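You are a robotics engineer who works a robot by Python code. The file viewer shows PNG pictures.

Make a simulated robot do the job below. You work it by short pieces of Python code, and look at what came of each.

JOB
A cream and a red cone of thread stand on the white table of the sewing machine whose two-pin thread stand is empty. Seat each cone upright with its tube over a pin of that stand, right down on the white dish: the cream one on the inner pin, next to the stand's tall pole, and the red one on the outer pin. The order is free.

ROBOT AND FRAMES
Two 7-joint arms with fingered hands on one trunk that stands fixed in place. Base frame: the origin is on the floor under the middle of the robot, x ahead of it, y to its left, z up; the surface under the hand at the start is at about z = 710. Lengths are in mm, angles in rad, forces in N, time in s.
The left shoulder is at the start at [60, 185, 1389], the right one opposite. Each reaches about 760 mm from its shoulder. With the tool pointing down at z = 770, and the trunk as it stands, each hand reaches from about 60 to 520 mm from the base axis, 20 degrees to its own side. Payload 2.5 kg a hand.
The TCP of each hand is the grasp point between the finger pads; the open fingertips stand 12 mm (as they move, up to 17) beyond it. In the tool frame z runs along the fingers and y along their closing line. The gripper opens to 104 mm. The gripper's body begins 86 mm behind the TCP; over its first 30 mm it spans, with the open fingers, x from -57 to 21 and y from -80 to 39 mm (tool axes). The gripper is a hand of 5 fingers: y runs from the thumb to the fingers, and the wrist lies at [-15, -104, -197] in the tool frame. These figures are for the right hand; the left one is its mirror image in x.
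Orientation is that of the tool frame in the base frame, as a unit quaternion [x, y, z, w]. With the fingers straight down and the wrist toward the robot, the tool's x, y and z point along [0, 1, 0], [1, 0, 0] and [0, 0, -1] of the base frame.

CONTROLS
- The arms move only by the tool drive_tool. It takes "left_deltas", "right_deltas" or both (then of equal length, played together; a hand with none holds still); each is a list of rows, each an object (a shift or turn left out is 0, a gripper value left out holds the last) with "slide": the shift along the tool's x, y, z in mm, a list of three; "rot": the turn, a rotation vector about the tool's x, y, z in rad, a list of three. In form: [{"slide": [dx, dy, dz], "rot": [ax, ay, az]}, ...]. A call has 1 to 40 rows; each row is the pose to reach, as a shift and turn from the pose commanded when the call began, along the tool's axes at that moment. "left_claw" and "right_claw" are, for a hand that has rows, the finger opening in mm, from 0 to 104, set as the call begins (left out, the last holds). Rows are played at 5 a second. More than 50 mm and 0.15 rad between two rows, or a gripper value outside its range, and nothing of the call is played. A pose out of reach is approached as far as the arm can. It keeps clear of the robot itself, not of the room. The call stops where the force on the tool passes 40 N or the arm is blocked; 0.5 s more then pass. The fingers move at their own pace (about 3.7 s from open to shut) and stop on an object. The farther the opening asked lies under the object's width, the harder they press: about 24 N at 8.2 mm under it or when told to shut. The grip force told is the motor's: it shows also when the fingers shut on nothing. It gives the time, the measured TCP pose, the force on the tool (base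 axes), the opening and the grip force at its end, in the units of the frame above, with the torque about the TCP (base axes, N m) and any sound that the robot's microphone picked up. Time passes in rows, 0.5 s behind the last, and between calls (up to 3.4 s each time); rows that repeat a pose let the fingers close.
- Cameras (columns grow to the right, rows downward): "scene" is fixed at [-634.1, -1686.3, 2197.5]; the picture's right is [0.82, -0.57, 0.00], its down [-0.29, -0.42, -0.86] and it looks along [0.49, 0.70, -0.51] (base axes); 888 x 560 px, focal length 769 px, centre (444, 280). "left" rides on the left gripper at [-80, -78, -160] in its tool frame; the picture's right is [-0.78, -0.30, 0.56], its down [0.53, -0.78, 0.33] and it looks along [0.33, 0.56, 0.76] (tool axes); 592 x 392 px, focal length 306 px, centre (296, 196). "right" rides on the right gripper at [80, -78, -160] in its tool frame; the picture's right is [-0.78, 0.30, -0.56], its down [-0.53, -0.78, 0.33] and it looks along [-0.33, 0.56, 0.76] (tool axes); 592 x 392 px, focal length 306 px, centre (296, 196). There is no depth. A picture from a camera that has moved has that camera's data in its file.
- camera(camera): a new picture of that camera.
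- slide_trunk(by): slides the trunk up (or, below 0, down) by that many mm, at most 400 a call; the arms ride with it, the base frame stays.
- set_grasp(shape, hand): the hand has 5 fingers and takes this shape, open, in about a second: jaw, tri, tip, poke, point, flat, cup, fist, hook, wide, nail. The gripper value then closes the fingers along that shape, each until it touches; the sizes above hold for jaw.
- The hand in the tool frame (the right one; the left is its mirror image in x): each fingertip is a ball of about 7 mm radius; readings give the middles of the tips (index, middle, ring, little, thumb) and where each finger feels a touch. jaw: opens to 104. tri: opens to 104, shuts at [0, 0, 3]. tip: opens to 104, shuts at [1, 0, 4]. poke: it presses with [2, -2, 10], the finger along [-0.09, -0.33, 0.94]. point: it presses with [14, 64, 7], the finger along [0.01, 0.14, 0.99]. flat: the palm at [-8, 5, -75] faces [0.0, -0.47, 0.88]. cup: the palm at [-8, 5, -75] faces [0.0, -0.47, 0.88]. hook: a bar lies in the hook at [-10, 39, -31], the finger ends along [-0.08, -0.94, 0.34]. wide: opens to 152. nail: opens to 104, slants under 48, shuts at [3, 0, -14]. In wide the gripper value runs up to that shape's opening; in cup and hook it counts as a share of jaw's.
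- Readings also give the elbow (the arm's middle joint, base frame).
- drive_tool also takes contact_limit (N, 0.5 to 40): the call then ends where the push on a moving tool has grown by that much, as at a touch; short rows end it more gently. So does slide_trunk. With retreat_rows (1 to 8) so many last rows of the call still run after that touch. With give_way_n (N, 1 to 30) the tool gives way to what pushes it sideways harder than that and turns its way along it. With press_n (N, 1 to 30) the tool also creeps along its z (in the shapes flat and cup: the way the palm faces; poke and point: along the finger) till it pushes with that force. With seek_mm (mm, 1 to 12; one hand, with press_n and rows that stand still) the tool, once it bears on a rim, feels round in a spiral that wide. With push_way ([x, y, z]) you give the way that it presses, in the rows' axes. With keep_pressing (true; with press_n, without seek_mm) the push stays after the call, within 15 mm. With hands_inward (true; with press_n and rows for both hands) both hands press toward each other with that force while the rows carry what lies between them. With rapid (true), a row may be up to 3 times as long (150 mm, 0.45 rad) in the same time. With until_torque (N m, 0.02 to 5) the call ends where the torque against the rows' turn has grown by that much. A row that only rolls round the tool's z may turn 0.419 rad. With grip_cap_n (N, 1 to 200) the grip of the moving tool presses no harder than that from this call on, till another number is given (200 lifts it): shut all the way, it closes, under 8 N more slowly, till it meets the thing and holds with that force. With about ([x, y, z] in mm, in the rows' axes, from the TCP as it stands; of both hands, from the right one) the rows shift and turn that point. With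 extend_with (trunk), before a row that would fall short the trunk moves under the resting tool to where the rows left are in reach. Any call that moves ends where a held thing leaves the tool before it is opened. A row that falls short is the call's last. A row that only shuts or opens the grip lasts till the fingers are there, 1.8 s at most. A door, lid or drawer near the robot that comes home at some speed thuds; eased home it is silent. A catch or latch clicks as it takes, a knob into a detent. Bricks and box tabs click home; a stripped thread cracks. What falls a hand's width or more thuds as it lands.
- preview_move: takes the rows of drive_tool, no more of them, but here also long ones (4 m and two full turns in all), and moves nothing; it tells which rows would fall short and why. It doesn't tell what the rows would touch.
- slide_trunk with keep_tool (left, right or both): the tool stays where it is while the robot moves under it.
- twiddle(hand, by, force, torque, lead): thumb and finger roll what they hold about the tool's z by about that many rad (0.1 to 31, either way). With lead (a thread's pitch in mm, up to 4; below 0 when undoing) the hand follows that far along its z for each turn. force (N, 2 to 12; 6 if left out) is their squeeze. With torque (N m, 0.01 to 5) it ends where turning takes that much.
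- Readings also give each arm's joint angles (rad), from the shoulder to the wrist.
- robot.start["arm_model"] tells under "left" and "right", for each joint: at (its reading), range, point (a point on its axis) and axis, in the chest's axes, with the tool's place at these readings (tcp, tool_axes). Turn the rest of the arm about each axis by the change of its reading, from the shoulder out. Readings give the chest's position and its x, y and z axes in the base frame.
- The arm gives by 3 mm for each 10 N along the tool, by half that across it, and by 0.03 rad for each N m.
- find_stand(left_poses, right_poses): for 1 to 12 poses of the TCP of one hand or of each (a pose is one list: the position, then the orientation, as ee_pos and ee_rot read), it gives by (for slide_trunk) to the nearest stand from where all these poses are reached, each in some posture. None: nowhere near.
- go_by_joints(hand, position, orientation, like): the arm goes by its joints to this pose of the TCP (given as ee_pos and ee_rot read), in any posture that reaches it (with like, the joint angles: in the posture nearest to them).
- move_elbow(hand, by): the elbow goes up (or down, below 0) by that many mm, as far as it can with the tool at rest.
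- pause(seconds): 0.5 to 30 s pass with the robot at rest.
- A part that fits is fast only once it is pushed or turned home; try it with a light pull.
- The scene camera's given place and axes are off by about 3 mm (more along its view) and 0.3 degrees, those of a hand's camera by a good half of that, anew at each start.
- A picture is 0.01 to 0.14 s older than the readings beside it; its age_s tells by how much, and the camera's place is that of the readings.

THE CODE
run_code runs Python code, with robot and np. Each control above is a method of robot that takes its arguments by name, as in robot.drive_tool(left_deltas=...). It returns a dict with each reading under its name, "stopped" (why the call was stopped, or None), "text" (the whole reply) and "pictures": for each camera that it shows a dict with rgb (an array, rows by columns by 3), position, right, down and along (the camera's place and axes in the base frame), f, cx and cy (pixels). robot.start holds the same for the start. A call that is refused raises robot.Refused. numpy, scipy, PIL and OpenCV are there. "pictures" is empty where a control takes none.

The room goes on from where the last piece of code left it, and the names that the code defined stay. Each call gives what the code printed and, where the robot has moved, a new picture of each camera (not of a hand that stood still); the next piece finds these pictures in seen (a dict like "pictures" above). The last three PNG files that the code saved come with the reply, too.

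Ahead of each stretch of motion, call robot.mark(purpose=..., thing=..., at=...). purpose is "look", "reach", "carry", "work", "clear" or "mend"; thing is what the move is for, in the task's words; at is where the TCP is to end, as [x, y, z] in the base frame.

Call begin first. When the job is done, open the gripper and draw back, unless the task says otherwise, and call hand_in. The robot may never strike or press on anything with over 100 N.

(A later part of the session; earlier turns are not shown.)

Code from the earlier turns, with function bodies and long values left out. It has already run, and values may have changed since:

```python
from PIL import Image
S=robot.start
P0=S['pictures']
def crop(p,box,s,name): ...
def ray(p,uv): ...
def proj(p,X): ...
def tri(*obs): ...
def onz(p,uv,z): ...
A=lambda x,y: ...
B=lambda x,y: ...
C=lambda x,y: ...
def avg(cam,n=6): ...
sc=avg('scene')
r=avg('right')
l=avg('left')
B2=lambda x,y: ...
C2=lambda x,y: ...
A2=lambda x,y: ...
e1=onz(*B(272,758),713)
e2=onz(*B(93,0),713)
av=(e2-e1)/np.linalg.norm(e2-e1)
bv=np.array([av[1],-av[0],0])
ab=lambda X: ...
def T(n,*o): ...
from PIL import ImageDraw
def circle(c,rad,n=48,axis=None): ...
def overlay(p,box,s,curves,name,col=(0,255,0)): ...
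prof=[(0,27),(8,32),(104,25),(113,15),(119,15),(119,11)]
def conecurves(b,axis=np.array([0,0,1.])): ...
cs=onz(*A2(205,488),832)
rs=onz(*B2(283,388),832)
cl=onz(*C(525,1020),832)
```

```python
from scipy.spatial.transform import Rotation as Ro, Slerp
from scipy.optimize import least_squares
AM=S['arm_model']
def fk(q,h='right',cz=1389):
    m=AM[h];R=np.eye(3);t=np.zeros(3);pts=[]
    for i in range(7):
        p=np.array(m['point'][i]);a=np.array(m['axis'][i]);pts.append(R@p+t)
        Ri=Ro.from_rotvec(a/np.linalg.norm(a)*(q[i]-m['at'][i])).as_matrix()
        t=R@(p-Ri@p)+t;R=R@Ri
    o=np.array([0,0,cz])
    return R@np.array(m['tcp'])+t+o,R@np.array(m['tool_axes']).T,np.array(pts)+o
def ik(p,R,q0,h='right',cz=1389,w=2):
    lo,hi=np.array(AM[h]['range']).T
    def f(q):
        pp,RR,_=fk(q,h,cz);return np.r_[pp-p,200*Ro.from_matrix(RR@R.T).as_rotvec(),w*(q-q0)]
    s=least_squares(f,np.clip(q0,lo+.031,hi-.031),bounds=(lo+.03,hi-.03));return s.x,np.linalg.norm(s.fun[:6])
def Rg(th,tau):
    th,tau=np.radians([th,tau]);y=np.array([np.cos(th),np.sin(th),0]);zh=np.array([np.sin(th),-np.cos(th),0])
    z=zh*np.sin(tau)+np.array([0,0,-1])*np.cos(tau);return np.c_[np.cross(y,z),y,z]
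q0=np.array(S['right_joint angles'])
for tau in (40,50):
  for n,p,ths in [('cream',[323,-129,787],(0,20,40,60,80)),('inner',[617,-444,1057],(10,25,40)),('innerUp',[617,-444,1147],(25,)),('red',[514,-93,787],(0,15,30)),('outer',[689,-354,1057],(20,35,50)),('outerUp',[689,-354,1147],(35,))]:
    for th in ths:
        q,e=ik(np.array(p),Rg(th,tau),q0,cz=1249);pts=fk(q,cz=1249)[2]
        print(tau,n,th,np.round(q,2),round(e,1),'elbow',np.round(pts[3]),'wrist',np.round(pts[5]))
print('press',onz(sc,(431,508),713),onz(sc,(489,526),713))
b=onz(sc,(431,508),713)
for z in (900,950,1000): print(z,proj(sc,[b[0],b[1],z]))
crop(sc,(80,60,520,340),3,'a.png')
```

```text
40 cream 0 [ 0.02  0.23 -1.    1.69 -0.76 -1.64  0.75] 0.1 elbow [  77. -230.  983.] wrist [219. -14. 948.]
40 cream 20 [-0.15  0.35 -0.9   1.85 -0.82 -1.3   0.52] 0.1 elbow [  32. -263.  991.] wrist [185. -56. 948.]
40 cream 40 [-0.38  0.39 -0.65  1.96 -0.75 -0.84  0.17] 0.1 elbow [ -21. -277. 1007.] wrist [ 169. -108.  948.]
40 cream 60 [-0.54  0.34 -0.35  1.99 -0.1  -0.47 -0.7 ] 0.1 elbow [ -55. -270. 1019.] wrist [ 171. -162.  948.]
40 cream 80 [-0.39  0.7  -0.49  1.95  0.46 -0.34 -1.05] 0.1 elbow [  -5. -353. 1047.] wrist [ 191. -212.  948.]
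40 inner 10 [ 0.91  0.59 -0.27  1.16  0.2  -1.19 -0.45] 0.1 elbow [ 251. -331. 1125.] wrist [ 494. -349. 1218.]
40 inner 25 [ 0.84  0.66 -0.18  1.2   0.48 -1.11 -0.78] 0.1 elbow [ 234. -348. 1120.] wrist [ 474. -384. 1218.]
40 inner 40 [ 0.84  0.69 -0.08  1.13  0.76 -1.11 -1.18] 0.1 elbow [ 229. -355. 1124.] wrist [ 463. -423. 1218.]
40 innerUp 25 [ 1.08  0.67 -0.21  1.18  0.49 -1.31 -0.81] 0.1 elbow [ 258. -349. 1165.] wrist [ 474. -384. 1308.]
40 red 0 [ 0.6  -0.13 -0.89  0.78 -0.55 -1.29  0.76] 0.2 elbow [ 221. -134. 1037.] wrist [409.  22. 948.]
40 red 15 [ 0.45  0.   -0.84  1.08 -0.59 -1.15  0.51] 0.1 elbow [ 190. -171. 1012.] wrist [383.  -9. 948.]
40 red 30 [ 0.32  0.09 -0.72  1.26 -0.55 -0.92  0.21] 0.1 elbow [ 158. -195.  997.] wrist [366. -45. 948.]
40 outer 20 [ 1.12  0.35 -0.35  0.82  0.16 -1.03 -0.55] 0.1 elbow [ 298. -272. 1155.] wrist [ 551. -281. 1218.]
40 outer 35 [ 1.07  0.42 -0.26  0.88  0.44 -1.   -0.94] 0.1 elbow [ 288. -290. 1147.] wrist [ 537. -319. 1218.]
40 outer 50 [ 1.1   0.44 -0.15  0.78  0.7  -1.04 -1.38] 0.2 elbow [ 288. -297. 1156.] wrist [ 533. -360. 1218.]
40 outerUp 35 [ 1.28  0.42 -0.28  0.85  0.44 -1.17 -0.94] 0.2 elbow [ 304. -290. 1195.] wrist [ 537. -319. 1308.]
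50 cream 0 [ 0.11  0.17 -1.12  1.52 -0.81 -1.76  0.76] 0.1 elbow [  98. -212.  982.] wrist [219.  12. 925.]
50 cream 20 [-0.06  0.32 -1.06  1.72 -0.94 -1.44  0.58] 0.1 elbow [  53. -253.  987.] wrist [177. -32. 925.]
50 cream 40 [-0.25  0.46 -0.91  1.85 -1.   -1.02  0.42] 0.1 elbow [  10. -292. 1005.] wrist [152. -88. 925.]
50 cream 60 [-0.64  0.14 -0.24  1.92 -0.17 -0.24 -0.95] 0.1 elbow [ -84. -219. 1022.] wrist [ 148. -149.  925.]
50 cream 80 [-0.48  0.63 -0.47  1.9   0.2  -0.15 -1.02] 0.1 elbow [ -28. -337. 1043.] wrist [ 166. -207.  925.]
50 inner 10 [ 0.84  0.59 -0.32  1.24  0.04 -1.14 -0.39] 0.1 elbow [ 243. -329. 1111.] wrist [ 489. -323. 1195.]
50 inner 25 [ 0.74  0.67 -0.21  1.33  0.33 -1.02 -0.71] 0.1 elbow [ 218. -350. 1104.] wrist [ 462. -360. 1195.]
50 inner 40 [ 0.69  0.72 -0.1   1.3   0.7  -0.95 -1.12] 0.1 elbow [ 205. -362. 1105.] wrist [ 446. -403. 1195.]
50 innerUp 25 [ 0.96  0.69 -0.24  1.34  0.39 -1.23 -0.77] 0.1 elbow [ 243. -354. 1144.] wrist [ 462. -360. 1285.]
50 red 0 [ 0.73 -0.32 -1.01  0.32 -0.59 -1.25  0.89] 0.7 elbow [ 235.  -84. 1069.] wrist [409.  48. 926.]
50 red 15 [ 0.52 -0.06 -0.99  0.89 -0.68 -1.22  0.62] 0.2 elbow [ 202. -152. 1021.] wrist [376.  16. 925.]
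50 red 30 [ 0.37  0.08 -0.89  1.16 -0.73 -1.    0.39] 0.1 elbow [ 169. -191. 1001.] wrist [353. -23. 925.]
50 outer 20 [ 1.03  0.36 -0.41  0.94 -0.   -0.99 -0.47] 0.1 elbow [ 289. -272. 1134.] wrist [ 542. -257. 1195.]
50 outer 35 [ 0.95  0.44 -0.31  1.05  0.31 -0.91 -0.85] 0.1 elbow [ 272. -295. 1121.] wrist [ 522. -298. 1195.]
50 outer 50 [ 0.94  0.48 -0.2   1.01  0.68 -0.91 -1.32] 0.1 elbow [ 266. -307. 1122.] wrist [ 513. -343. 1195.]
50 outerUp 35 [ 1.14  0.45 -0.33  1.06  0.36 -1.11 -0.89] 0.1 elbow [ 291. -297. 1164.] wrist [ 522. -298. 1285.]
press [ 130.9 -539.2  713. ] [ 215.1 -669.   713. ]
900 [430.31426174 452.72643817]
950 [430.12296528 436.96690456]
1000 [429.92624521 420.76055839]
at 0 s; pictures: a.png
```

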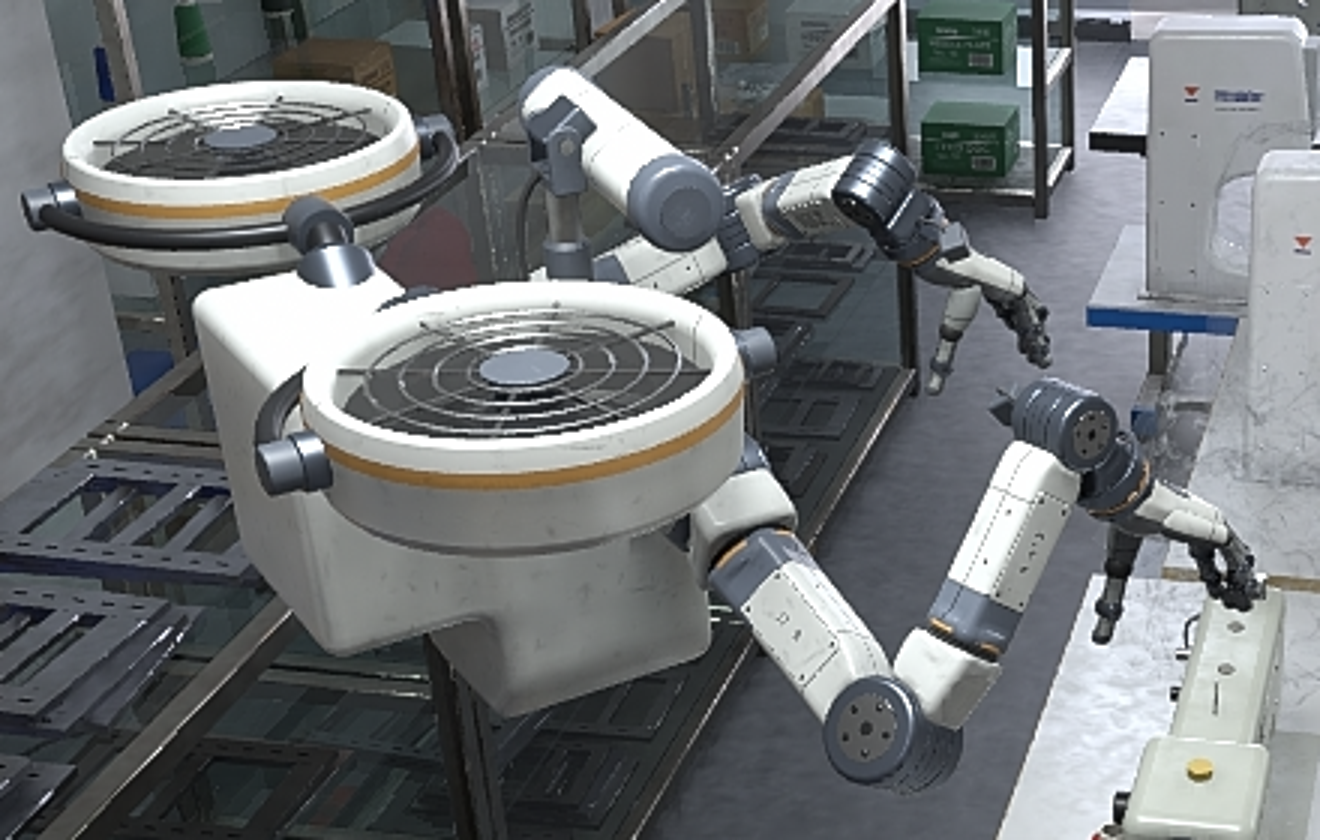

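```python
f=onz(sc,(252,417),0);print('counter foot',f,ab(f))
for z in (800,900,1000): print(z,proj(sc,[f[0],f[1],z]))
f=onz(sc,(386,196),0);print('counter foot2',f,ab(f))
for z in (800,900,1000): print(z,proj(sc,[f[0],f[1],z]))
def ony(p,uv,y):
    o,d=ray(p,uv);return np.round(o+d*(y-o[1])/d[1])
for uv in [(190,277),(250,298),(316,275)]:
    print(uv,ony(sc,uv,-130),ony(sc,uv,-200))
from scipy.interpolate import PchipInterpolator
def rows_from(poses,p0,R0):
    return [{'slide':(R0.T@(np.array(p)-p0)).tolist(),'rot':Ro.from_matrix(R0.T@R).as_rotvec().tolist()} for p,R in poses]
def path(wps,step=35,astep=5.,n=None):
    # wps: x,y,z,theta,tau ; smooth, eased
    W=np.array(wps,float);d=np.maximum(np.linalg.norm(np.diff(W[:,:3],axis=0),axis=1)/step,np.linalg.norm(np.diff(W[:,3:],axis=0),axis=1)/astep)
    s=np.r_[0,np.cumsum(d)];F=PchipInterpolator(s,W)
    n=n or int(np.ceil(s[-1]*1.3))+1
    v=np.minimum(1,np.minimum(np.arange(1,n+1),np.arange(n,0,-1))/max(1,min(4,n/3)));u=np.cumsum(v)/v.sum()*s[-1]
    return [(w[:3],Rg(w[3],w[4])) for w in F(u)]
def pose(res,h='right'): return np.array(res[h+'_ee_pos'],float),Ro.from_quat(res[h+'_ee_rot']).as_matrix()
def show(res,h='right'):
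    print('stopped',res['stopped'],'t',res['time_s'],'chest',res.get('chest position'))
    for k,v in res.items():
        if k.startswith(h) or 'sound' in k: print(' ',k,v)
TAU=48
def grasp_tcp(cxy,z,th,tau=TAU):
    zh=np.array([np.sin(np.radians(th)),-np.cos(np.radians(th)),0])
    return np.array([cxy[0],cxy[1],z])-3*zh
g=grasp_tcp((323,-129),785,25);R=Rg(25,TAU);pre=g-75*R[:,2];print(g,pre)
p0,R0=pose(S);up=np.array([0,0,140])
ps=path([[*p0,0,0],[*(np.array([295,-170,1020])+up),15,28],[*(g-135*R[:,2]+[0,-10,10]+up),24,45],[*(pre+up),25,TAU]])
pl,Rl=pose(S,'left')
pls=path([[*pl,0,0],[440,230,pl[2],0,0]],n=len(ps))
print(len(ps))
print(robot.preview_move(right_deltas=rows_from(ps,p0,R0),left_deltas=rows_from(pls,pl,Rl))['text'])
```

```text
counter foot [155.4 879.7   0. ] [ 732.6 -511.2    0. ]
800 [225.07346747 254.13267248]
900 [221.1736197 230.5108513]
1000 [217.13231215 206.03219221]
counter foot2 [1824.9 2511.6    0. ] [3067.  -481.6    0. ]
800 [381.15579936  80.52193658]
900 [380.49373638  64.72289104]
1000 [379.81757522  48.58741566]
(190, 277) [-243. -130. 1319.] [-260. -200. 1358.]
(250, 298) [-113. -130. 1216.] [-136. -200. 1260.]
(316, 275) [  64. -130. 1221.] [  33. -200. 1265.]
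[ 321.73214521 -126.28107664  785.        ] [298.17715214 -75.76723097 835.18479548]
21
right hand would fall short: row 6, 7, 8, 9, 10, 11, 12, 13, 14, 15, 16, 17, 18, 19, 20, 21 (row 6: joint 4 at its end (1 is at the shoulder); short by 31.0 mm and 0.052 rad; another posture of the arm reaches the last pose; with extend_with the robot looks for a place from which the rows are in reach)
left fingertips at the last pose, as now bent (base frame): [[497.0, 225.0, 1323.0], [498.0, 242.0, 1322.0], [499.0, 259.0, 1326.0], [496.0, 274.0, 1345.0], [380.0, 231.0, 1324.0]]
right fingertips at the last pose, as now bent (base frame): [[350.0, -50.0, 968.0], [356.0, -60.0, 980.0], [359.0, -68.0, 995.0], [356.0, -65.0, 1019.0], [245.0, -102.0, 973.0]]
at 0 s; pictures: scene
```

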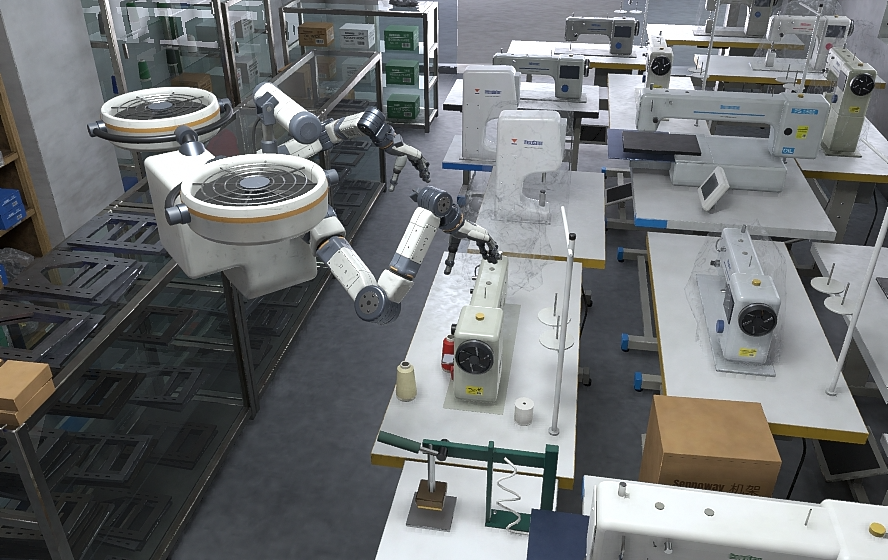

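```python
pre=g-60*R[:,2]
ps=path([[*p0,0,0],[355,-310,1130,8,16],[335,-170,1020,18,36],[*(pre+up),25,TAU]])
pls=path([[*pl,0,0],[460,220,pl[2],0,0]],n=len(ps))
print(len(ps),max(np.linalg.norm(np.diff([p for p,_ in ps],axis=0),axis=1)))
print(robot.preview_move(right_deltas=rows_from(ps+[(g+up,R)],p0,R0),left_deltas=rows_from(pls+pls[-1:],pl,Rl))['text'])
```

```text
19 30.571407022622846
every row is in reach
left fingertips at the last pose, as now bent (base frame): [[517.0, 215.0, 1323.0], [518.0, 232.0, 1322.0], [519.0, 249.0, 1326.0], [516.0, 264.0, 1345.0], [400.0, 221.0, 1324.0]]
right fingertips at the last pose, as now bent (base frame): [[373.0, -100.0, 918.0], [379.0, -111.0, 930.0], [383.0, -119.0, 945.0], [379.0, -116.0, 969.0], [269.0, -153.0, 923.0]]
at 0 s; pictures: scene
```

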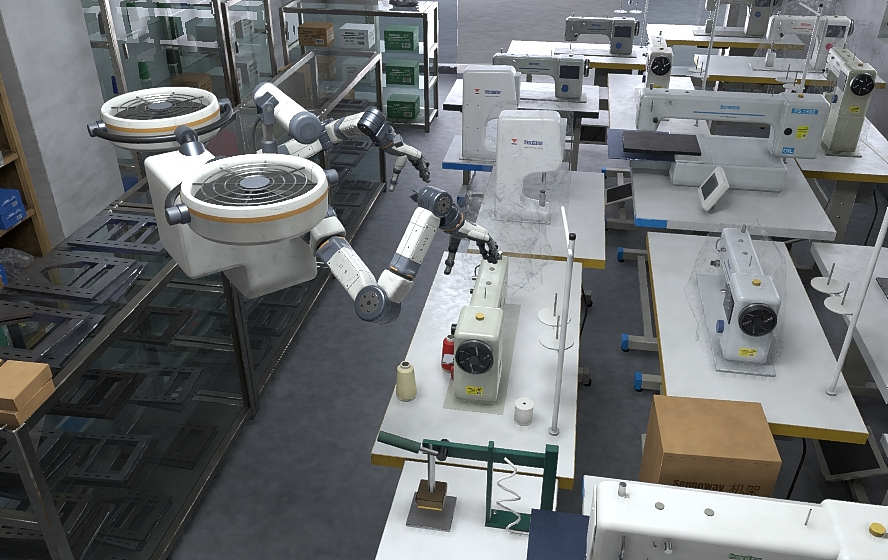

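```python
def camrel(h):
    p,R=pose(S,h);c=P0[h];return R.T@(np.array(c['position'])-p),[R.T@np.array(c[k]) for k in('right','down','along')]
def camat(h,p,R):
    o,ax=camrel(h);return dict(position=p+R@o,right=R@ax[0],down=R@ax[1],along=R@ax[2],f=305.9,cx=296,cy=196)
for th in (-45,-60,-70):
    c=camat('left',np.array([520,150,1186.]),Rg(th,0))
    print(th,c['position'].round(),proj(c,[[514,-93,790],[689,-354,1058],[617,-444,1058],[617,-444,1190]]).round())
pls=path([[*pl,0,0],[520,150,pl[2],-70,0]],n=len(ps))
print(robot.preview_move(right_deltas=rows_from(ps,p0,R0),left_deltas=rows_from(pls,pl,Rl))['text'])
q=np.array(S['left_joint angles'])
for p_,R_ in pls: q,e=ik(p_,R_,q,'left')
print(q,e,fk(q,'left')[2].round())
```

```text
-45 [ 408.  149. 1346.] [[ 476.  163.]
 [ 372.  -74.]
 [ 436. -142.]
 [ 412. -280.]]
-60 [ 411.  178. 1346.] [[ 437.  162.]
 [ 298.  -20.]
 [ 339.  -77.]
 [ 296. -172.]]
-70 [ 418.  197. 1346.] [[ 413.  167.]
 [ 258.   15.]
 [ 289.  -37.]
 [ 241. -114.]]
every row is in reach
left fingertips at the last pose, as now bent (base frame): [[533.0, 94.0, 1323.0], [550.0, 99.0, 1322.0], [566.0, 104.0, 1326.0], [579.0, 112.0, 1345.0], [499.0, 206.0, 1324.0]]
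right fingertips at the last pose, as now bent (base frame): [[354.0, -60.0, 958.0], [360.0, -71.0, 970.0], [364.0, -78.0, 985.0], [360.0, -75.0, 1009.0], [250.0, -113.0, 963.0]]
[ 1.51661901  0.62641051 -0.89695461  1.17456703  1.68415846 -1.63810577
 -0.64111356] 0.002334833614848093 [[  60.  126. 1389.]
 [  60.  185. 1389.]
 [ 126.  233. 1385.]
 [ 288.  331. 1389.]
 [ 363.  316. 1428.]
 [ 498.  253. 1523.]
 [ 510.  222. 1479.]]
at 0 s; pictures: scene
```

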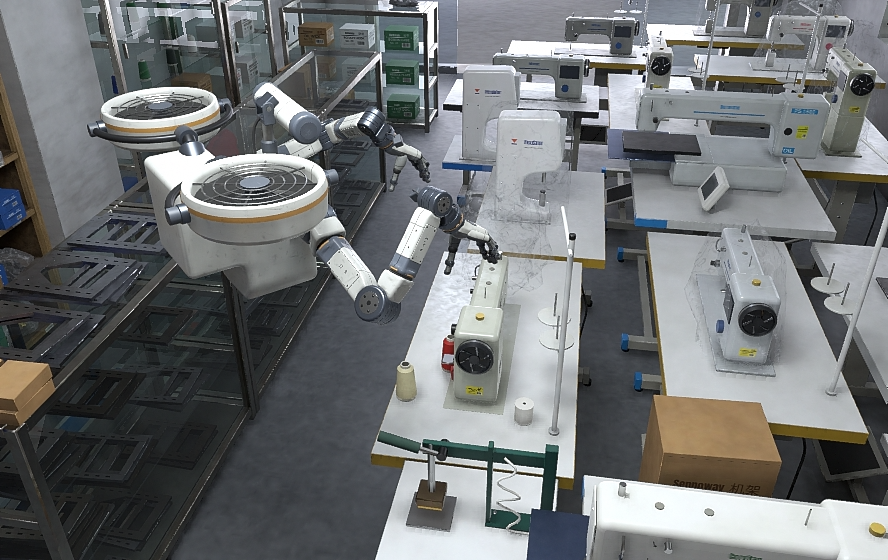

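```python
RlT=Rg(-75,0)@Ro.from_rotvec([-np.radians(25),0,0]).as_matrix();plT=np.array([545,130,1346.])
c=camat('left',plT-up,RlT);print(c['position'].round(),proj(c,[[514,-93,790],[689,-354,1058],[617,-444,1058],[617,-444,1190]]).round())
n=len(ps);v=np.minimum(1,np.minimum(np.arange(1,n+1),np.arange(n,0,-1))/4);u=np.cumsum(v)/v.sum();u[-1]=1
sl=Slerp([0,1],Ro.from_matrix([Rl,RlT]));pls=[(pl+(plT-pl)*t,sl(t).as_matrix()) for t in u]
pv=robot.preview_move(right_deltas=rows_from(ps,p0,R0),left_deltas=rows_from(pls,pl,Rl))['text'];print(pv)
if pv.startswith('every row'):
    robot.mark(purpose='reach',thing='cream cone of thread',at=g.tolist())
    res=robot.drive_tool(right_deltas=rows_from(ps,p0,R0),left_deltas=rows_from(pls,pl,Rl),right_claw=80)
    show(res);print(res['left_ee_pos'])
    PA=res['pictures']
```

```text
[ 432.  243. 1317.] [[487. 274.]
 [327. 129.]
 [356.  93.]
 [323.  44.]]
every row is in reach
left fingertips at the last pose, as now bent (base frame): [[552.0, 77.0, 1368.0], [569.0, 80.0, 1368.0], [585.0, 85.0, 1372.0], [597.0, 100.0, 1388.0], [531.0, 182.0, 1320.0]]
right fingertips at the last pose, as now bent (base frame): [[354.0, -60.0, 958.0], [360.0, -71.0, 970.0], [364.0, -78.0, 985.0], [360.0, -75.0, 1009.0], [250.0, -113.0, 963.0]]
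stopped None t 4.2 chest [-0.2, -0.1, 1389.1]
  right_ee_pos [300.5, -86.4, 964.0]
  right_ee_rot [0.491, 0.77, -0.217, 0.344]
  right_contact_force [-0.6, 0.6, -0.7]
  right_torque [0.0, 0.0, 0.0]
  right_grip_width 80.1
  right_grasp_force 0.2
  right_shape jaw
  right_fingertips [[5.9, 46.7, 3.9], [-10.6, 46.4, 4.7], [-28.1, 48.1, -0.4], [-43.2, 48.0, -13.9], [0.0, -47.4, 2.9]]
  right_joint angles [-0.157, 0.258, -1.07, 1.878, -1.019, -1.454, 0.417]
  right_elbow [27.6, -238.0, 1127.3]
  right joints allow a turn about the tool's z of [0.873, -3.316]
[544.0, 127.9, 1346.2]
at 4 s; pictures: scene, right, left
```

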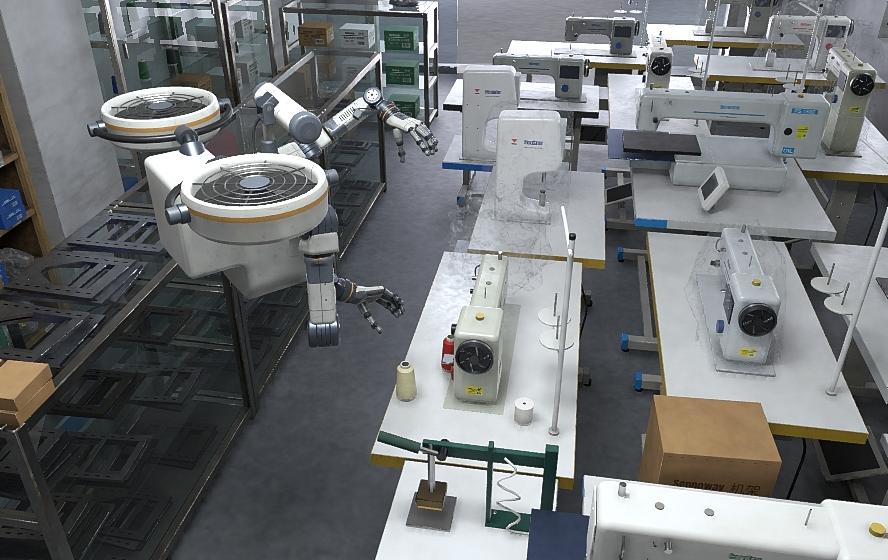

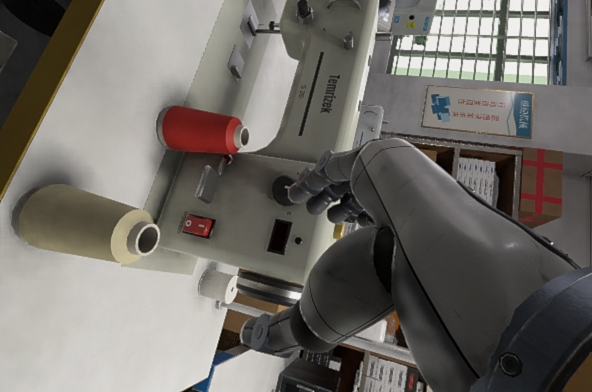

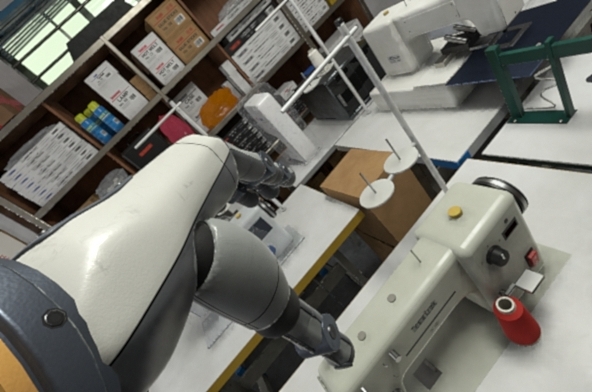

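```python
r1=avg('right',3);l1=avg('left',3)
prof=[(0,27),(9,31),(103,23.7),(112,14.5),(120,14.5),(120,11)]
overlay(r1,(0,160,180,280),6,conecurves([323,-129,712]),'a.png')
overlay(r1,(140,90,300,250),6,conecurves([514,-93,712]),'b.png')
crop(l1,(270,10,480,230),5,'c.png')
```

```text
at 4 s; pictures: a.png, b.png, c.png
```

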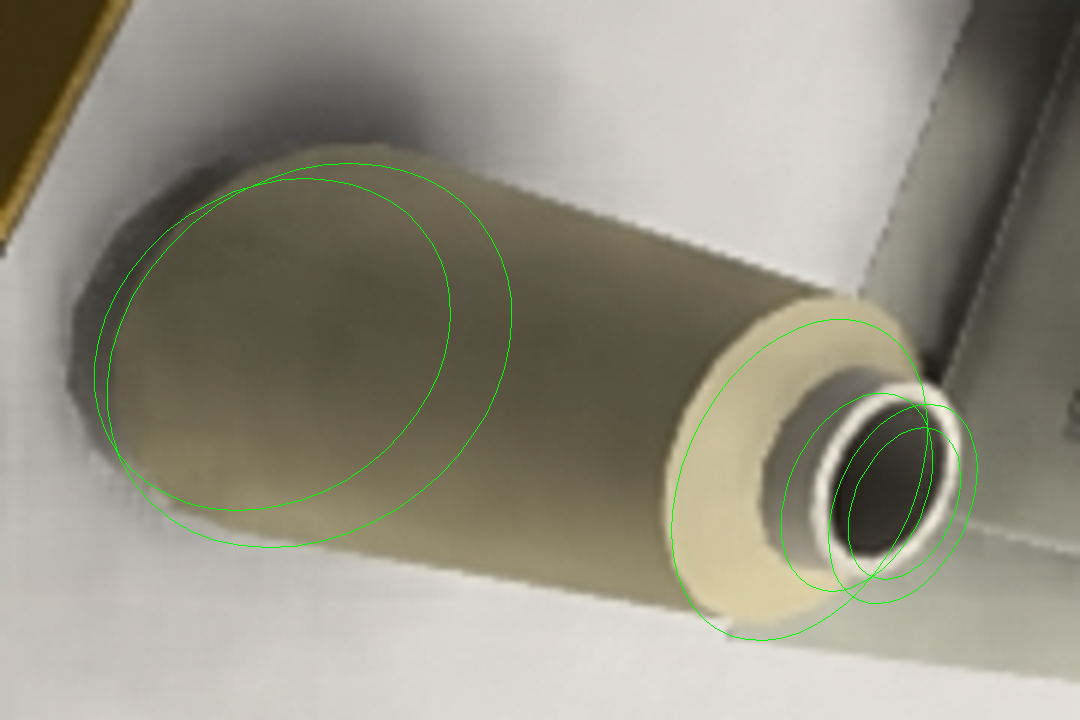

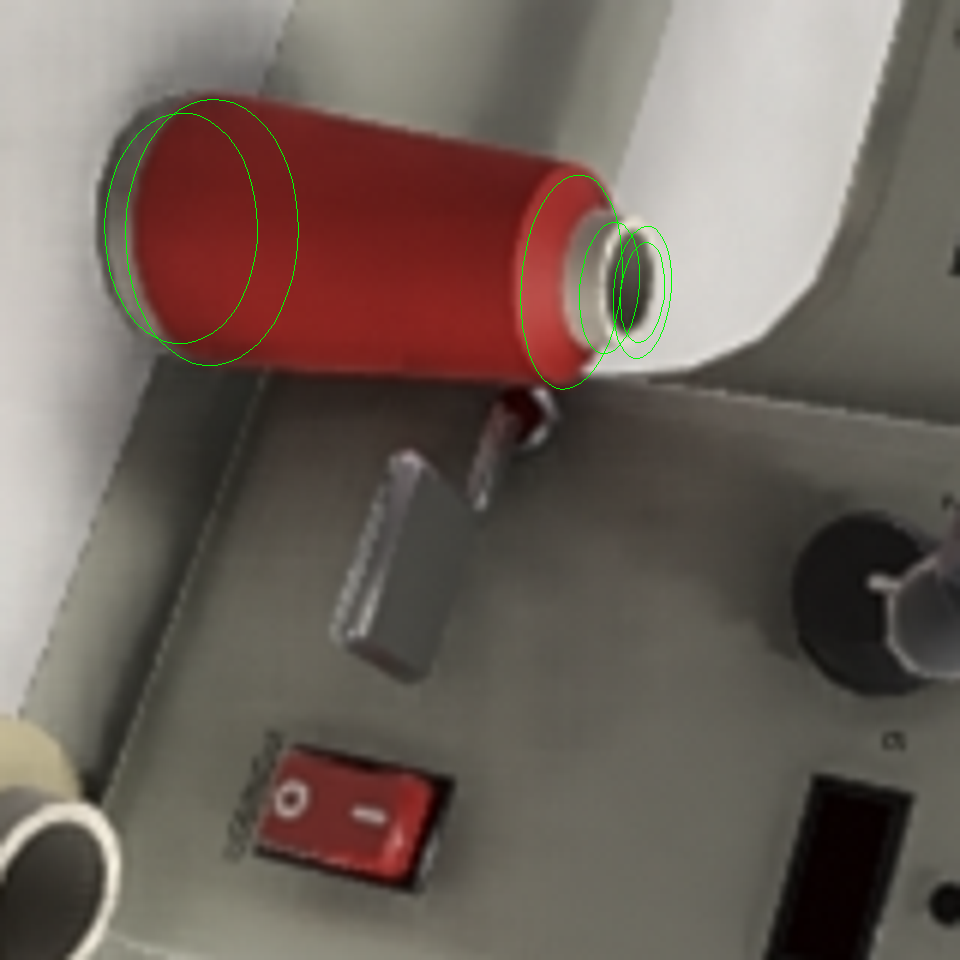

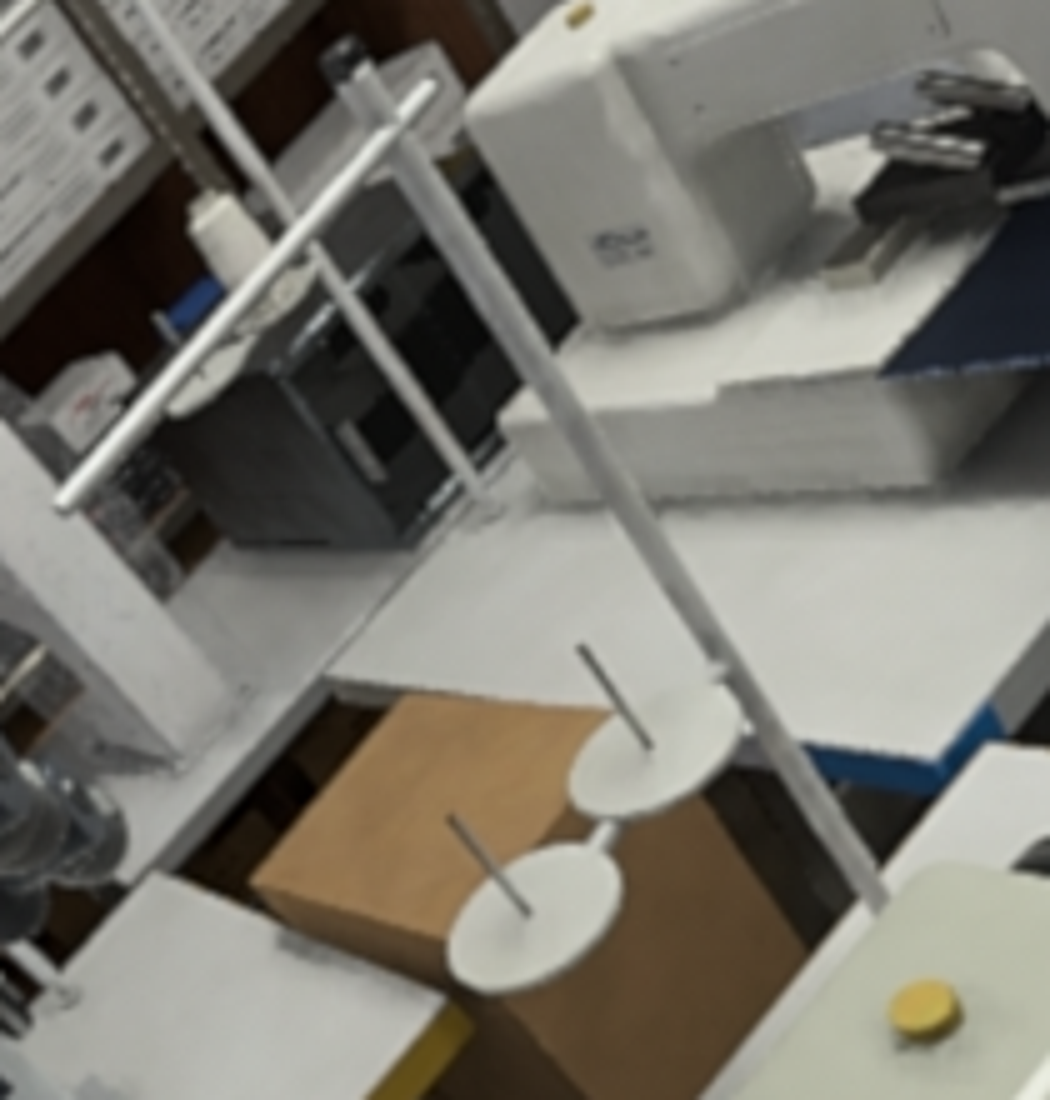

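```python
for p,n in ((sc,'scene'),(r,'right'),(l,'left'),(r1,'right'),(l1,'left')): p['cam']=n
D=lambda x,y:(r1,np.array([x/6,160+y/6]))
E=lambda x,y:(r1,np.array([140+x/6,90+y/6]))
F_=lambda x,y:(l1,np.array([270+x/5,10+y/5]))
A3=lambda x,y:(sc,np.array([525+x/10,270+y/10]))
B3=lambda x,y:(r,np.array([200+x/8,75+y/8]))
OBS={'red':[B2(283,388),C2(267,580),A2(661,217),E(630,280)],
'cream':[A2(205,488),C(525,1020),D(889,478)],
'yellow':[A(439,503),B(477,270),C(428,511),F_(923,1006)],
'ob':[A3(295,457),B3(301,302),C(468,122),F_(528,913)],
'ot':[A3(314,232),B3(433,124),F_(451,818)],
'ib':[A3(319,686),B3(489,717),F_(651,747)],
'it':[A3(339,458),B3(648,580),F_(581,647)],
'dot':[B2(378,433),C2(548,516),E(882,582)],
'poleb':[A(736,964),B(903,690)],'spool':[A(617,853),B(784,638)],
'pc1':[A(293,872),B(272,758)],'pc2':[A(532,897),B(648,673)],
'mpin':[A(460,432),B(402,30),C(160,497)],
'barfar':[A(770,68),F_(62,503)],
'barnear':[A(801,260),(r,np.array([330+625/6,785/6])),F_(432,88)],
}
def corr(p,x=None):
    x=CAL[p['cam']] if x is None else x
    M=np.c_[p['right'],p['down'],p['along']];M2=M@Ro.from_rotvec(x[3:]).as_matrix()
    q=dict(p);q['position']=np.array(p['position'])+M@x[:3];q['right'],q['down'],q['along']=M2.T;return q
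def bundle():
    global CAL,PT
    names=list(OBS);X0=np.array([tri(*OBS[n])[0] for n in names]);cams=['scene','right','left']
    sig=np.r_[[3,3,5,.005,.005,.005],[1.8,1.8,2.5,.003,.003,.003]*2]
    def f(x):
        c=dict(zip(cams,(x[:18]*sig).reshape(3,6)));X=x[18:].reshape(-1,3);e=[x[:18]]
        for n,Xi in zip(names,X):
            for p,uv in OBS[n]: e.append((proj(corr(p,c[p['cam']]),Xi)-uv)/0.4)
        return np.concatenate(e)
    s=least_squares(f,np.r_[np.zeros(18),X0.ravel()],loss='soft_l1')
    CAL=dict(zip(cams,(s.x[:18]*sig).reshape(3,6)));PT=dict(zip(names,s.x[18:].reshape(-1,3)))
    for c in cams: print(c,CAL[c][:3].round(1),np.degrees(CAL[c][3:]).round(2))
    for n in names: print(n,PT[n].round(1),[np.round(proj(corr(p),PT[n])-uv,1).tolist() for p,uv in OBS[n]])
bundle()
```

```text
scene [0.8 0.2 0.2] [-0.05  0.17  0.37]
right [0.8 2.6 1.7] [0.18 0.15 0.11]
left [-0.2  1.1  0.3] [0.12 0.03 0.13]
red [517.8 -94.2 828.6] [[-0.1, -0.5], [-0.1, -0.2], [-0.2, -0.3], [-0.5, 0.7]]
cream [ 326.7 -129.7  828.5] [[-0.0, -0.1], [-0.1, -0.1], [-0.0, 0.1]]
yellow [ 530.1 -221.   968.3] [[0.2, -0.0], [0.2, -0.3], [0.1, 0.1], [0.2, 0.0]]
ob [ 695.  -358.2  978.8] [[0.1, -0.2], [-0.0, -0.0], [0.0, -0.1], [0.3, 0.2]]
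ot [ 694.9 -357.6 1053.2] [[-0.2, 0.3], [0.2, -0.2], [0.1, 0.0]]
ib [ 621.6 -447.8  979.1] [[0.0, -0.0], [0.0, 0.0], [0.0, 0.0]]
it [ 621.6 -447.9 1053.4] [[-0.0, 0.2], [-0.0, -0.1], [-0.0, -0.1]]
dot [ 486.9 -140.7  901. ] [[0.3, 1.6], [-0.3, 0.5], [0.3, -0.1]]
poleb [ 578.3 -509.3  711.5] [[-0.3, 0.1], [0.2, -0.2]]
spool [ 543.1 -419.   769.8] [[0.3, -0.1], [-0.2, 0.1]]
pc1 [ 382.4 -242.9  710.3] [[-0.0, 0.0], [0.0, -0.0]]
pc2 [ 507.2 -369.5  712.2] [[0.1, -0.0], [-0.1, 0.1]]
mpin [ 615.2 -136.2  953.9] [[-0.1, 0.3], [-0.1, -0.1], [0.1, -0.2]]
barfar [ 726.  -323.2 1300.7] [[0.0, -0.0], [0.0, 0.0]]
barnear [ 557.5 -531.8 1299.4] [[0.1, -0.1], [-0.1, 0.1], [-0.2, -0.1]]
at 4 s; pictures: none, as the robot has not moved
```

```python
g=grasp_tcp(PT['cream'],782,25)
robot.mark(purpose='reach',thing='cream cone of thread',at=g.tolist())
res=robot.slide_trunk(by=-140);show(res)
def go(ps,**kw):
    global res
    p,R_=pose(res);res=robot.drive_tool(right_deltas=rows_from(ps,p,R_),**kw);show(res)
    for k,v in res['pictures'].items(): v['cam']=k
    return res
if res['stopped'] is None:
    p,_=pose(res)
    go(path([[*p,25,TAU],[*g,25,TAU]],n=6))
```

```text
stopped None t 6.5 chest [-0.2, 0.2, 1249.0]
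  right_ee_pos [300.8, -86.2, 826.3]
  right_ee_rot [0.492, 0.77, -0.218, 0.343]
  right_contact_force [-0.7, -0.2, 0.0]
  right_torque [-0.04, 0.0, -0.02]
  right_grip_width 80.1
  right_grasp_force 0.1
  right_shape jaw
  right_fingertips [[5.9, 46.7, 3.9], [-10.6, 46.4, 4.7], [-28.1, 48.1, -0.4], [-43.2, 48.0, -13.9], [0.0, -47.4, 2.9]]
  right_joint angles [-0.154, 0.264, -1.072, 1.885, -1.014, -1.457, 0.415]
  right_elbow [26.2, -235.8, 984.9]
stopped None t 8.1 chest [-0.2, 0.2, 1249.0]
  right_ee_pos [326.6, -129.2, 781.7]
  right_ee_rot [0.492, 0.77, -0.218, 0.343]
  right_contact_force [0.3, -0.2, -0.4]
  right_torque [0.0, 0.01, 0.0]
  right_grip_width 80.1
  right_grasp_force 0.0
  right_shape jaw
  right_fingertips [[5.9, 46.7, 3.9], [-10.6, 46.4, 4.7], [-28.1, 48.1, -0.4], [-43.2, 48.0, -13.9], [0.0, -47.4, 2.9]]
  right_joint angles [-0.119, 0.354, -0.997, 1.751, -0.944, -1.295, 0.543]
  right_elbow [38.8, -263.8, 992.3]
  right joints allow a turn about the tool's z of [0.873, -3.142]
at 8 s; pictures: scene, right, left
```

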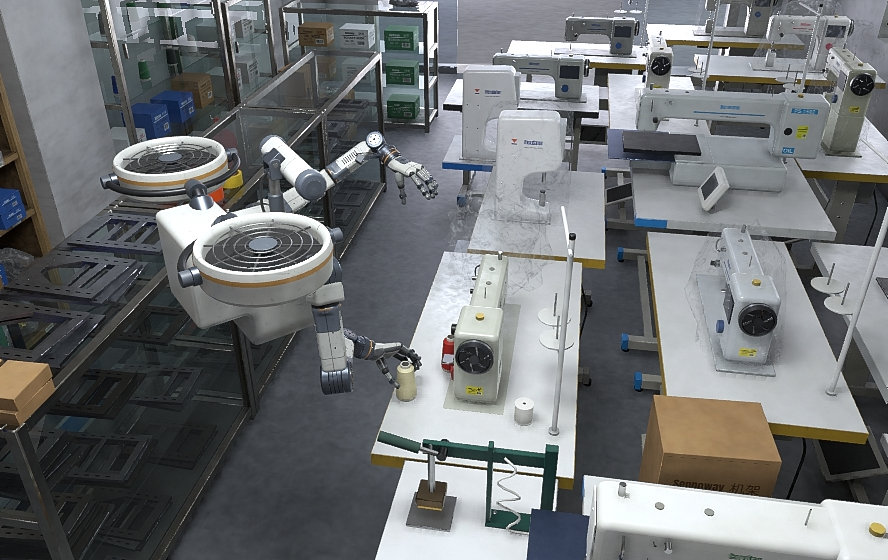

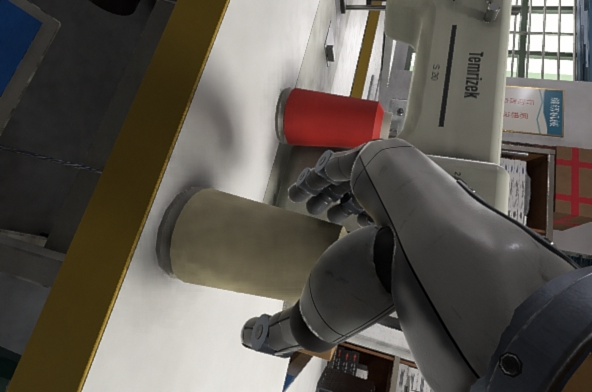

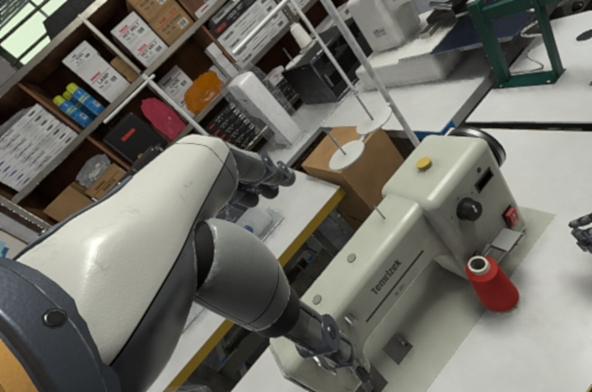

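```python
def pic(c,n=3):
    p=avg(c,n);p['cam']=c;return p
r2=pic('right');l2=pic('left');sc2=pic('scene')
prof=[(0,28.5),(10,31),(102,23.7),(109,14.3),(118.5,14.3),(118.5,11.3)]
pG,RG=pose(res)
tips=[pG+RG@np.array(t) for t in res['right_fingertips']]
print(np.round(tips,1))
overlay(corr(r2),(140,70,420,370),4,conecurves([*PT['cream'][:2],710])+conecurves([*PT['red'][:2],710])+[circle(t,7,axis=(t-r2['position'])/np.linalg.norm(t-r2['position'])) for t in tips],'a.png')
crop(sc2,(330,310,470,420),8,'b.png')
```

```text
[[ 368.5 -108.6  774.8]
 [ 373.1 -119.3  786.5]
 [ 378.  -125.8  802.9]
 [ 377.9 -125.9  823.2]
 [ 284.5 -151.1  779.7]]
at 8 s; pictures: a.png, b.png
```

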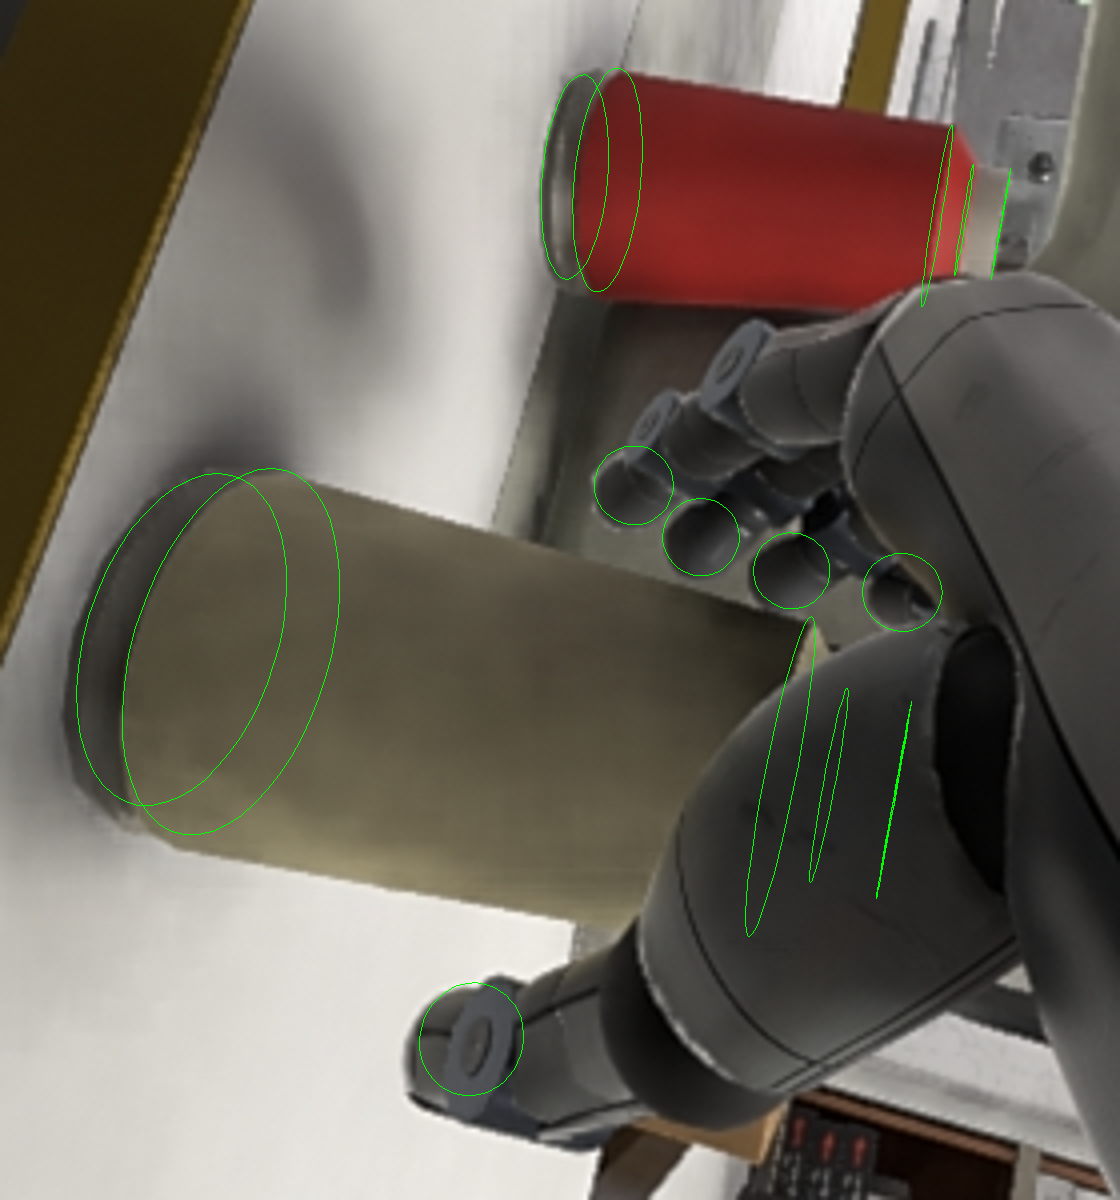

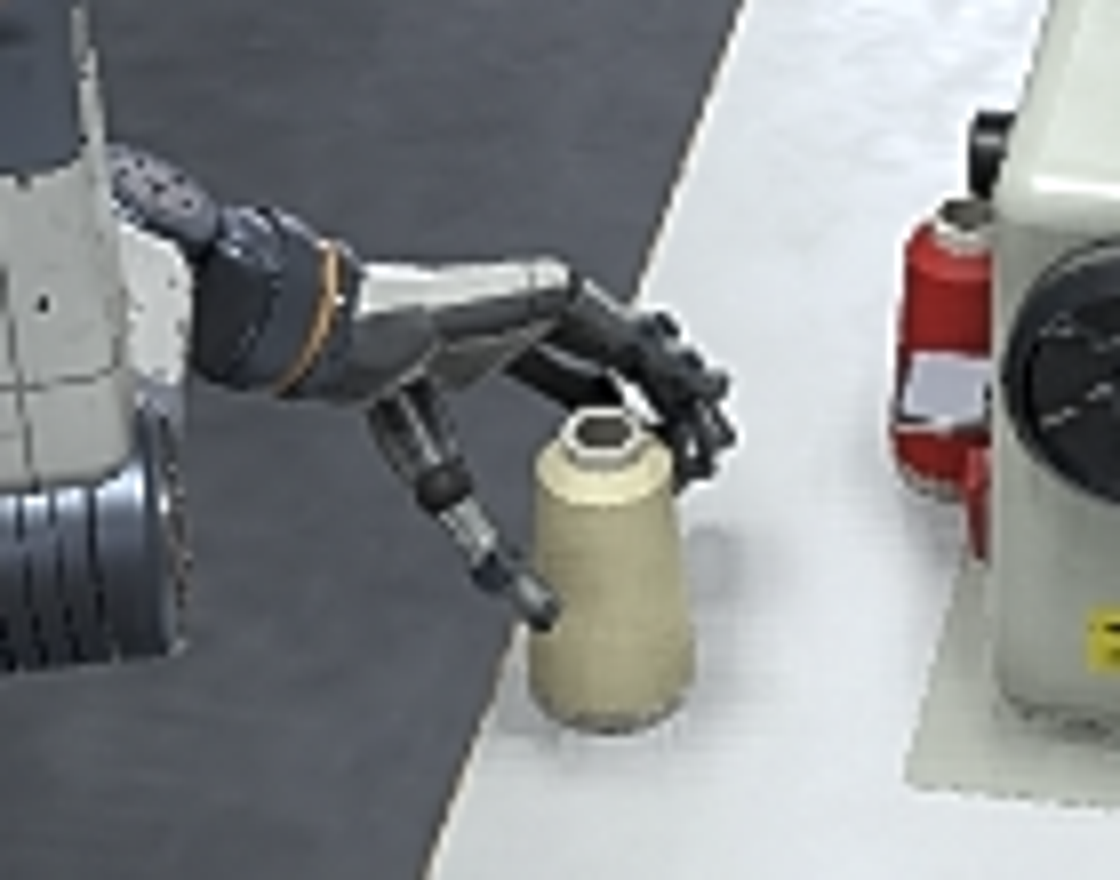

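```python
zh=lambda th:np.array([np.sin(np.radians(th)),-np.cos(np.radians(th)),0])
t=pG-2*zh(25)-1*RG[:,1]
go([(t,RG)]*2,right_claw=44,grip_cap_n=16);print(res['text'])
```

```text
stopped None t 9.0 chest [-0.2, 0.2, 1249.0]
  right_ee_pos [323.7, -127.4, 780.5]
  right_ee_rot [0.491, 0.77, -0.217, 0.343]
  right_contact_force [0.3, 0.7, 0.1]
  right_torque [-0.02, 0.01, -0.01]
  right_grip_width 49.7
  right_grasp_force 9.6
  right_shape jaw
  right_fingertips [[6.1, 32.3, 3.8], [-10.8, 29.3, 3.8], [-26.8, 30.3, 0.0], [-41.8, 32.3, -11.6], [-0.5, -33.3, 2.9]]
  right_touch [[4.6, 26.1, 5.7], [-8.3, 23.6, 2.6], None, None, [1.4, -26.3, 2.9]]
  right_joint angles [-0.124, 0.351, -1.0, 1.752, -0.951, -1.299, 0.545]
  right_elbow [40.4, -260.0, 990.3]
  right joints allow a turn about the tool's z of [0.873, -3.142]
time_s: 9.0
left_ee_pos: [543.6, 130.0, 1206.5]
left_ee_rot: [0.968, 0.128, 0.029, 0.216]
left_contact_force: [-0.7, 0.9, 0.2]
left_torque: [-0.01, 0.0, -0.01]
left_grip_width: 103.6
left_grasp_force: 0.1
left_shape: jaw
left_fingertips: [[-6.2, 57.9, 3.0], [11.0, 59.0, 4.9], [28.2, 59.9, 0.0], [43.3, 57.1, -19.7], [0.0, -58.6, 1.8]]
left_joint angles: [1.386, 0.653, -0.761, 1.068, 1.963, -1.442, -0.897]
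left_elbow: [285.3, 335.1, 1222.7]
right_ee_pos: [323.7, -127.4, 780.5]
right_ee_rot: [0.491, 0.77, -0.217, 0.343]
right_contact_force: [0.3, 0.7, 0.1]
right_torque: [-0.02, 0.01, -0.01]
right_grip_width: 49.7
right_grasp_force: 9.6
right_shape: jaw
right_fingertips: [[6.1, 32.3, 3.8], [-10.8, 29.3, 3.8], [-26.8, 30.3, 0.0], [-41.8, 32.3, -11.6], [-0.5, -33.3, 2.9]]
right_touch: [[4.6, 26.1, 5.7], [-8.3, 23.6, 2.6], -, -, [1.4, -26.3, 2.9]]
right_joint angles: [-0.124, 0.351, -1.0, 1.752, -0.951, -1.299, 0.545]
right_elbow: [40.4, -260.0, 990.3]
right joints allow a turn about the tool's z of: [0.873, -3.142]
trunk travel left (down, up): [-644.0, 296.0]
chest position: [-0.2, 0.2, 1249.0]
chest axes: [[1.0, 0.0, 0.0], [0.0, 1.0, 0.0], [0.0, 0.0, 1.0]]
at 9 s; pictures: scene, right
```

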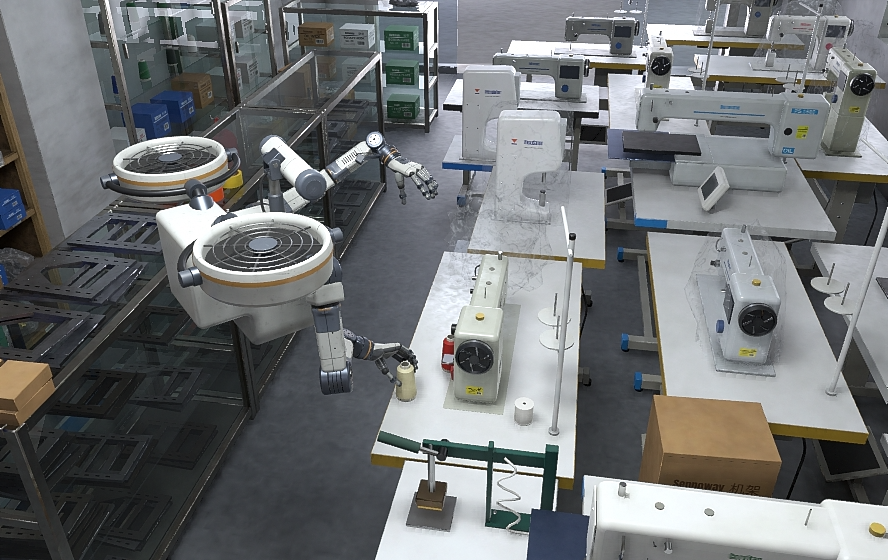

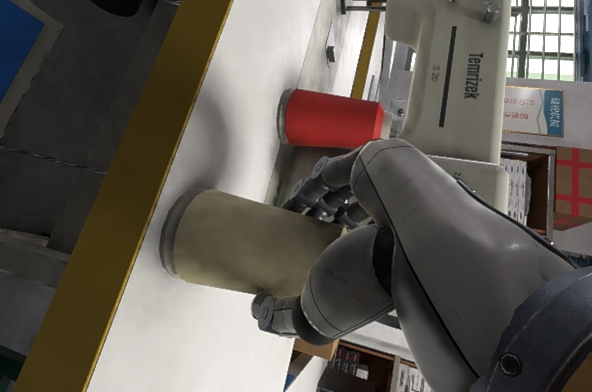

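```python
robot.mark(purpose='carry',thing='cream cone of thread',at=[620,-445,1050])
p,_=pose(res)
go(path([[*p,25,TAU],[p[0]+1,p[1]+1,p[2]+20,25,TAU],[p[0]+8,p[1]+6,p[2]+50,25,TAU]],n=5))
r3=pic('right');sc3=pic('scene')
p,R_=pose(res)
b=p+3*zh(25)-[0,0,70.5]
overlay(corr(r3),(140,150,380,350),4,conecurves(b),'a.png')
overlay(corr(sc3),(370,320,450,410),10,conecurves(b),'b.png')
```

```text
stopped None t 10.5 chest [-0.1, 0.2, 1249.0]
  right_ee_pos [331.7, -122.3, 831.1]
  right_ee_rot [0.489, 0.771, -0.22, 0.343]
  right_contact_force [-0.2, -0.5, -1.2]
  right_torque [0.01, 0.0, 0.0]
  right_grip_width 44.2
  right_grasp_force 2.8
  right_shape jaw
  right_fingertips [[6.3, 31.0, 3.6], [-11.0, 28.7, 4.0], [-28.4, 25.5, 0.1], [-42.7, 25.7, -11.5], [-0.5, -31.8, 3.0]]
  right_touch [[5.7, 25.1, 6.0], [-9.3, 23.3, 2.7], None, None, [2.3, -25.9, 2.2]]
  right_joint angles [-0.119, 0.347, -0.974, 1.943, -0.901, -1.4, 0.361]
  right_elbow [39.3, -259.6, 989.2]
  right joints allow a turn about the tool's z of [1.047, -3.491]
at 10 s; pictures: scene, right, a.png, b.png
```

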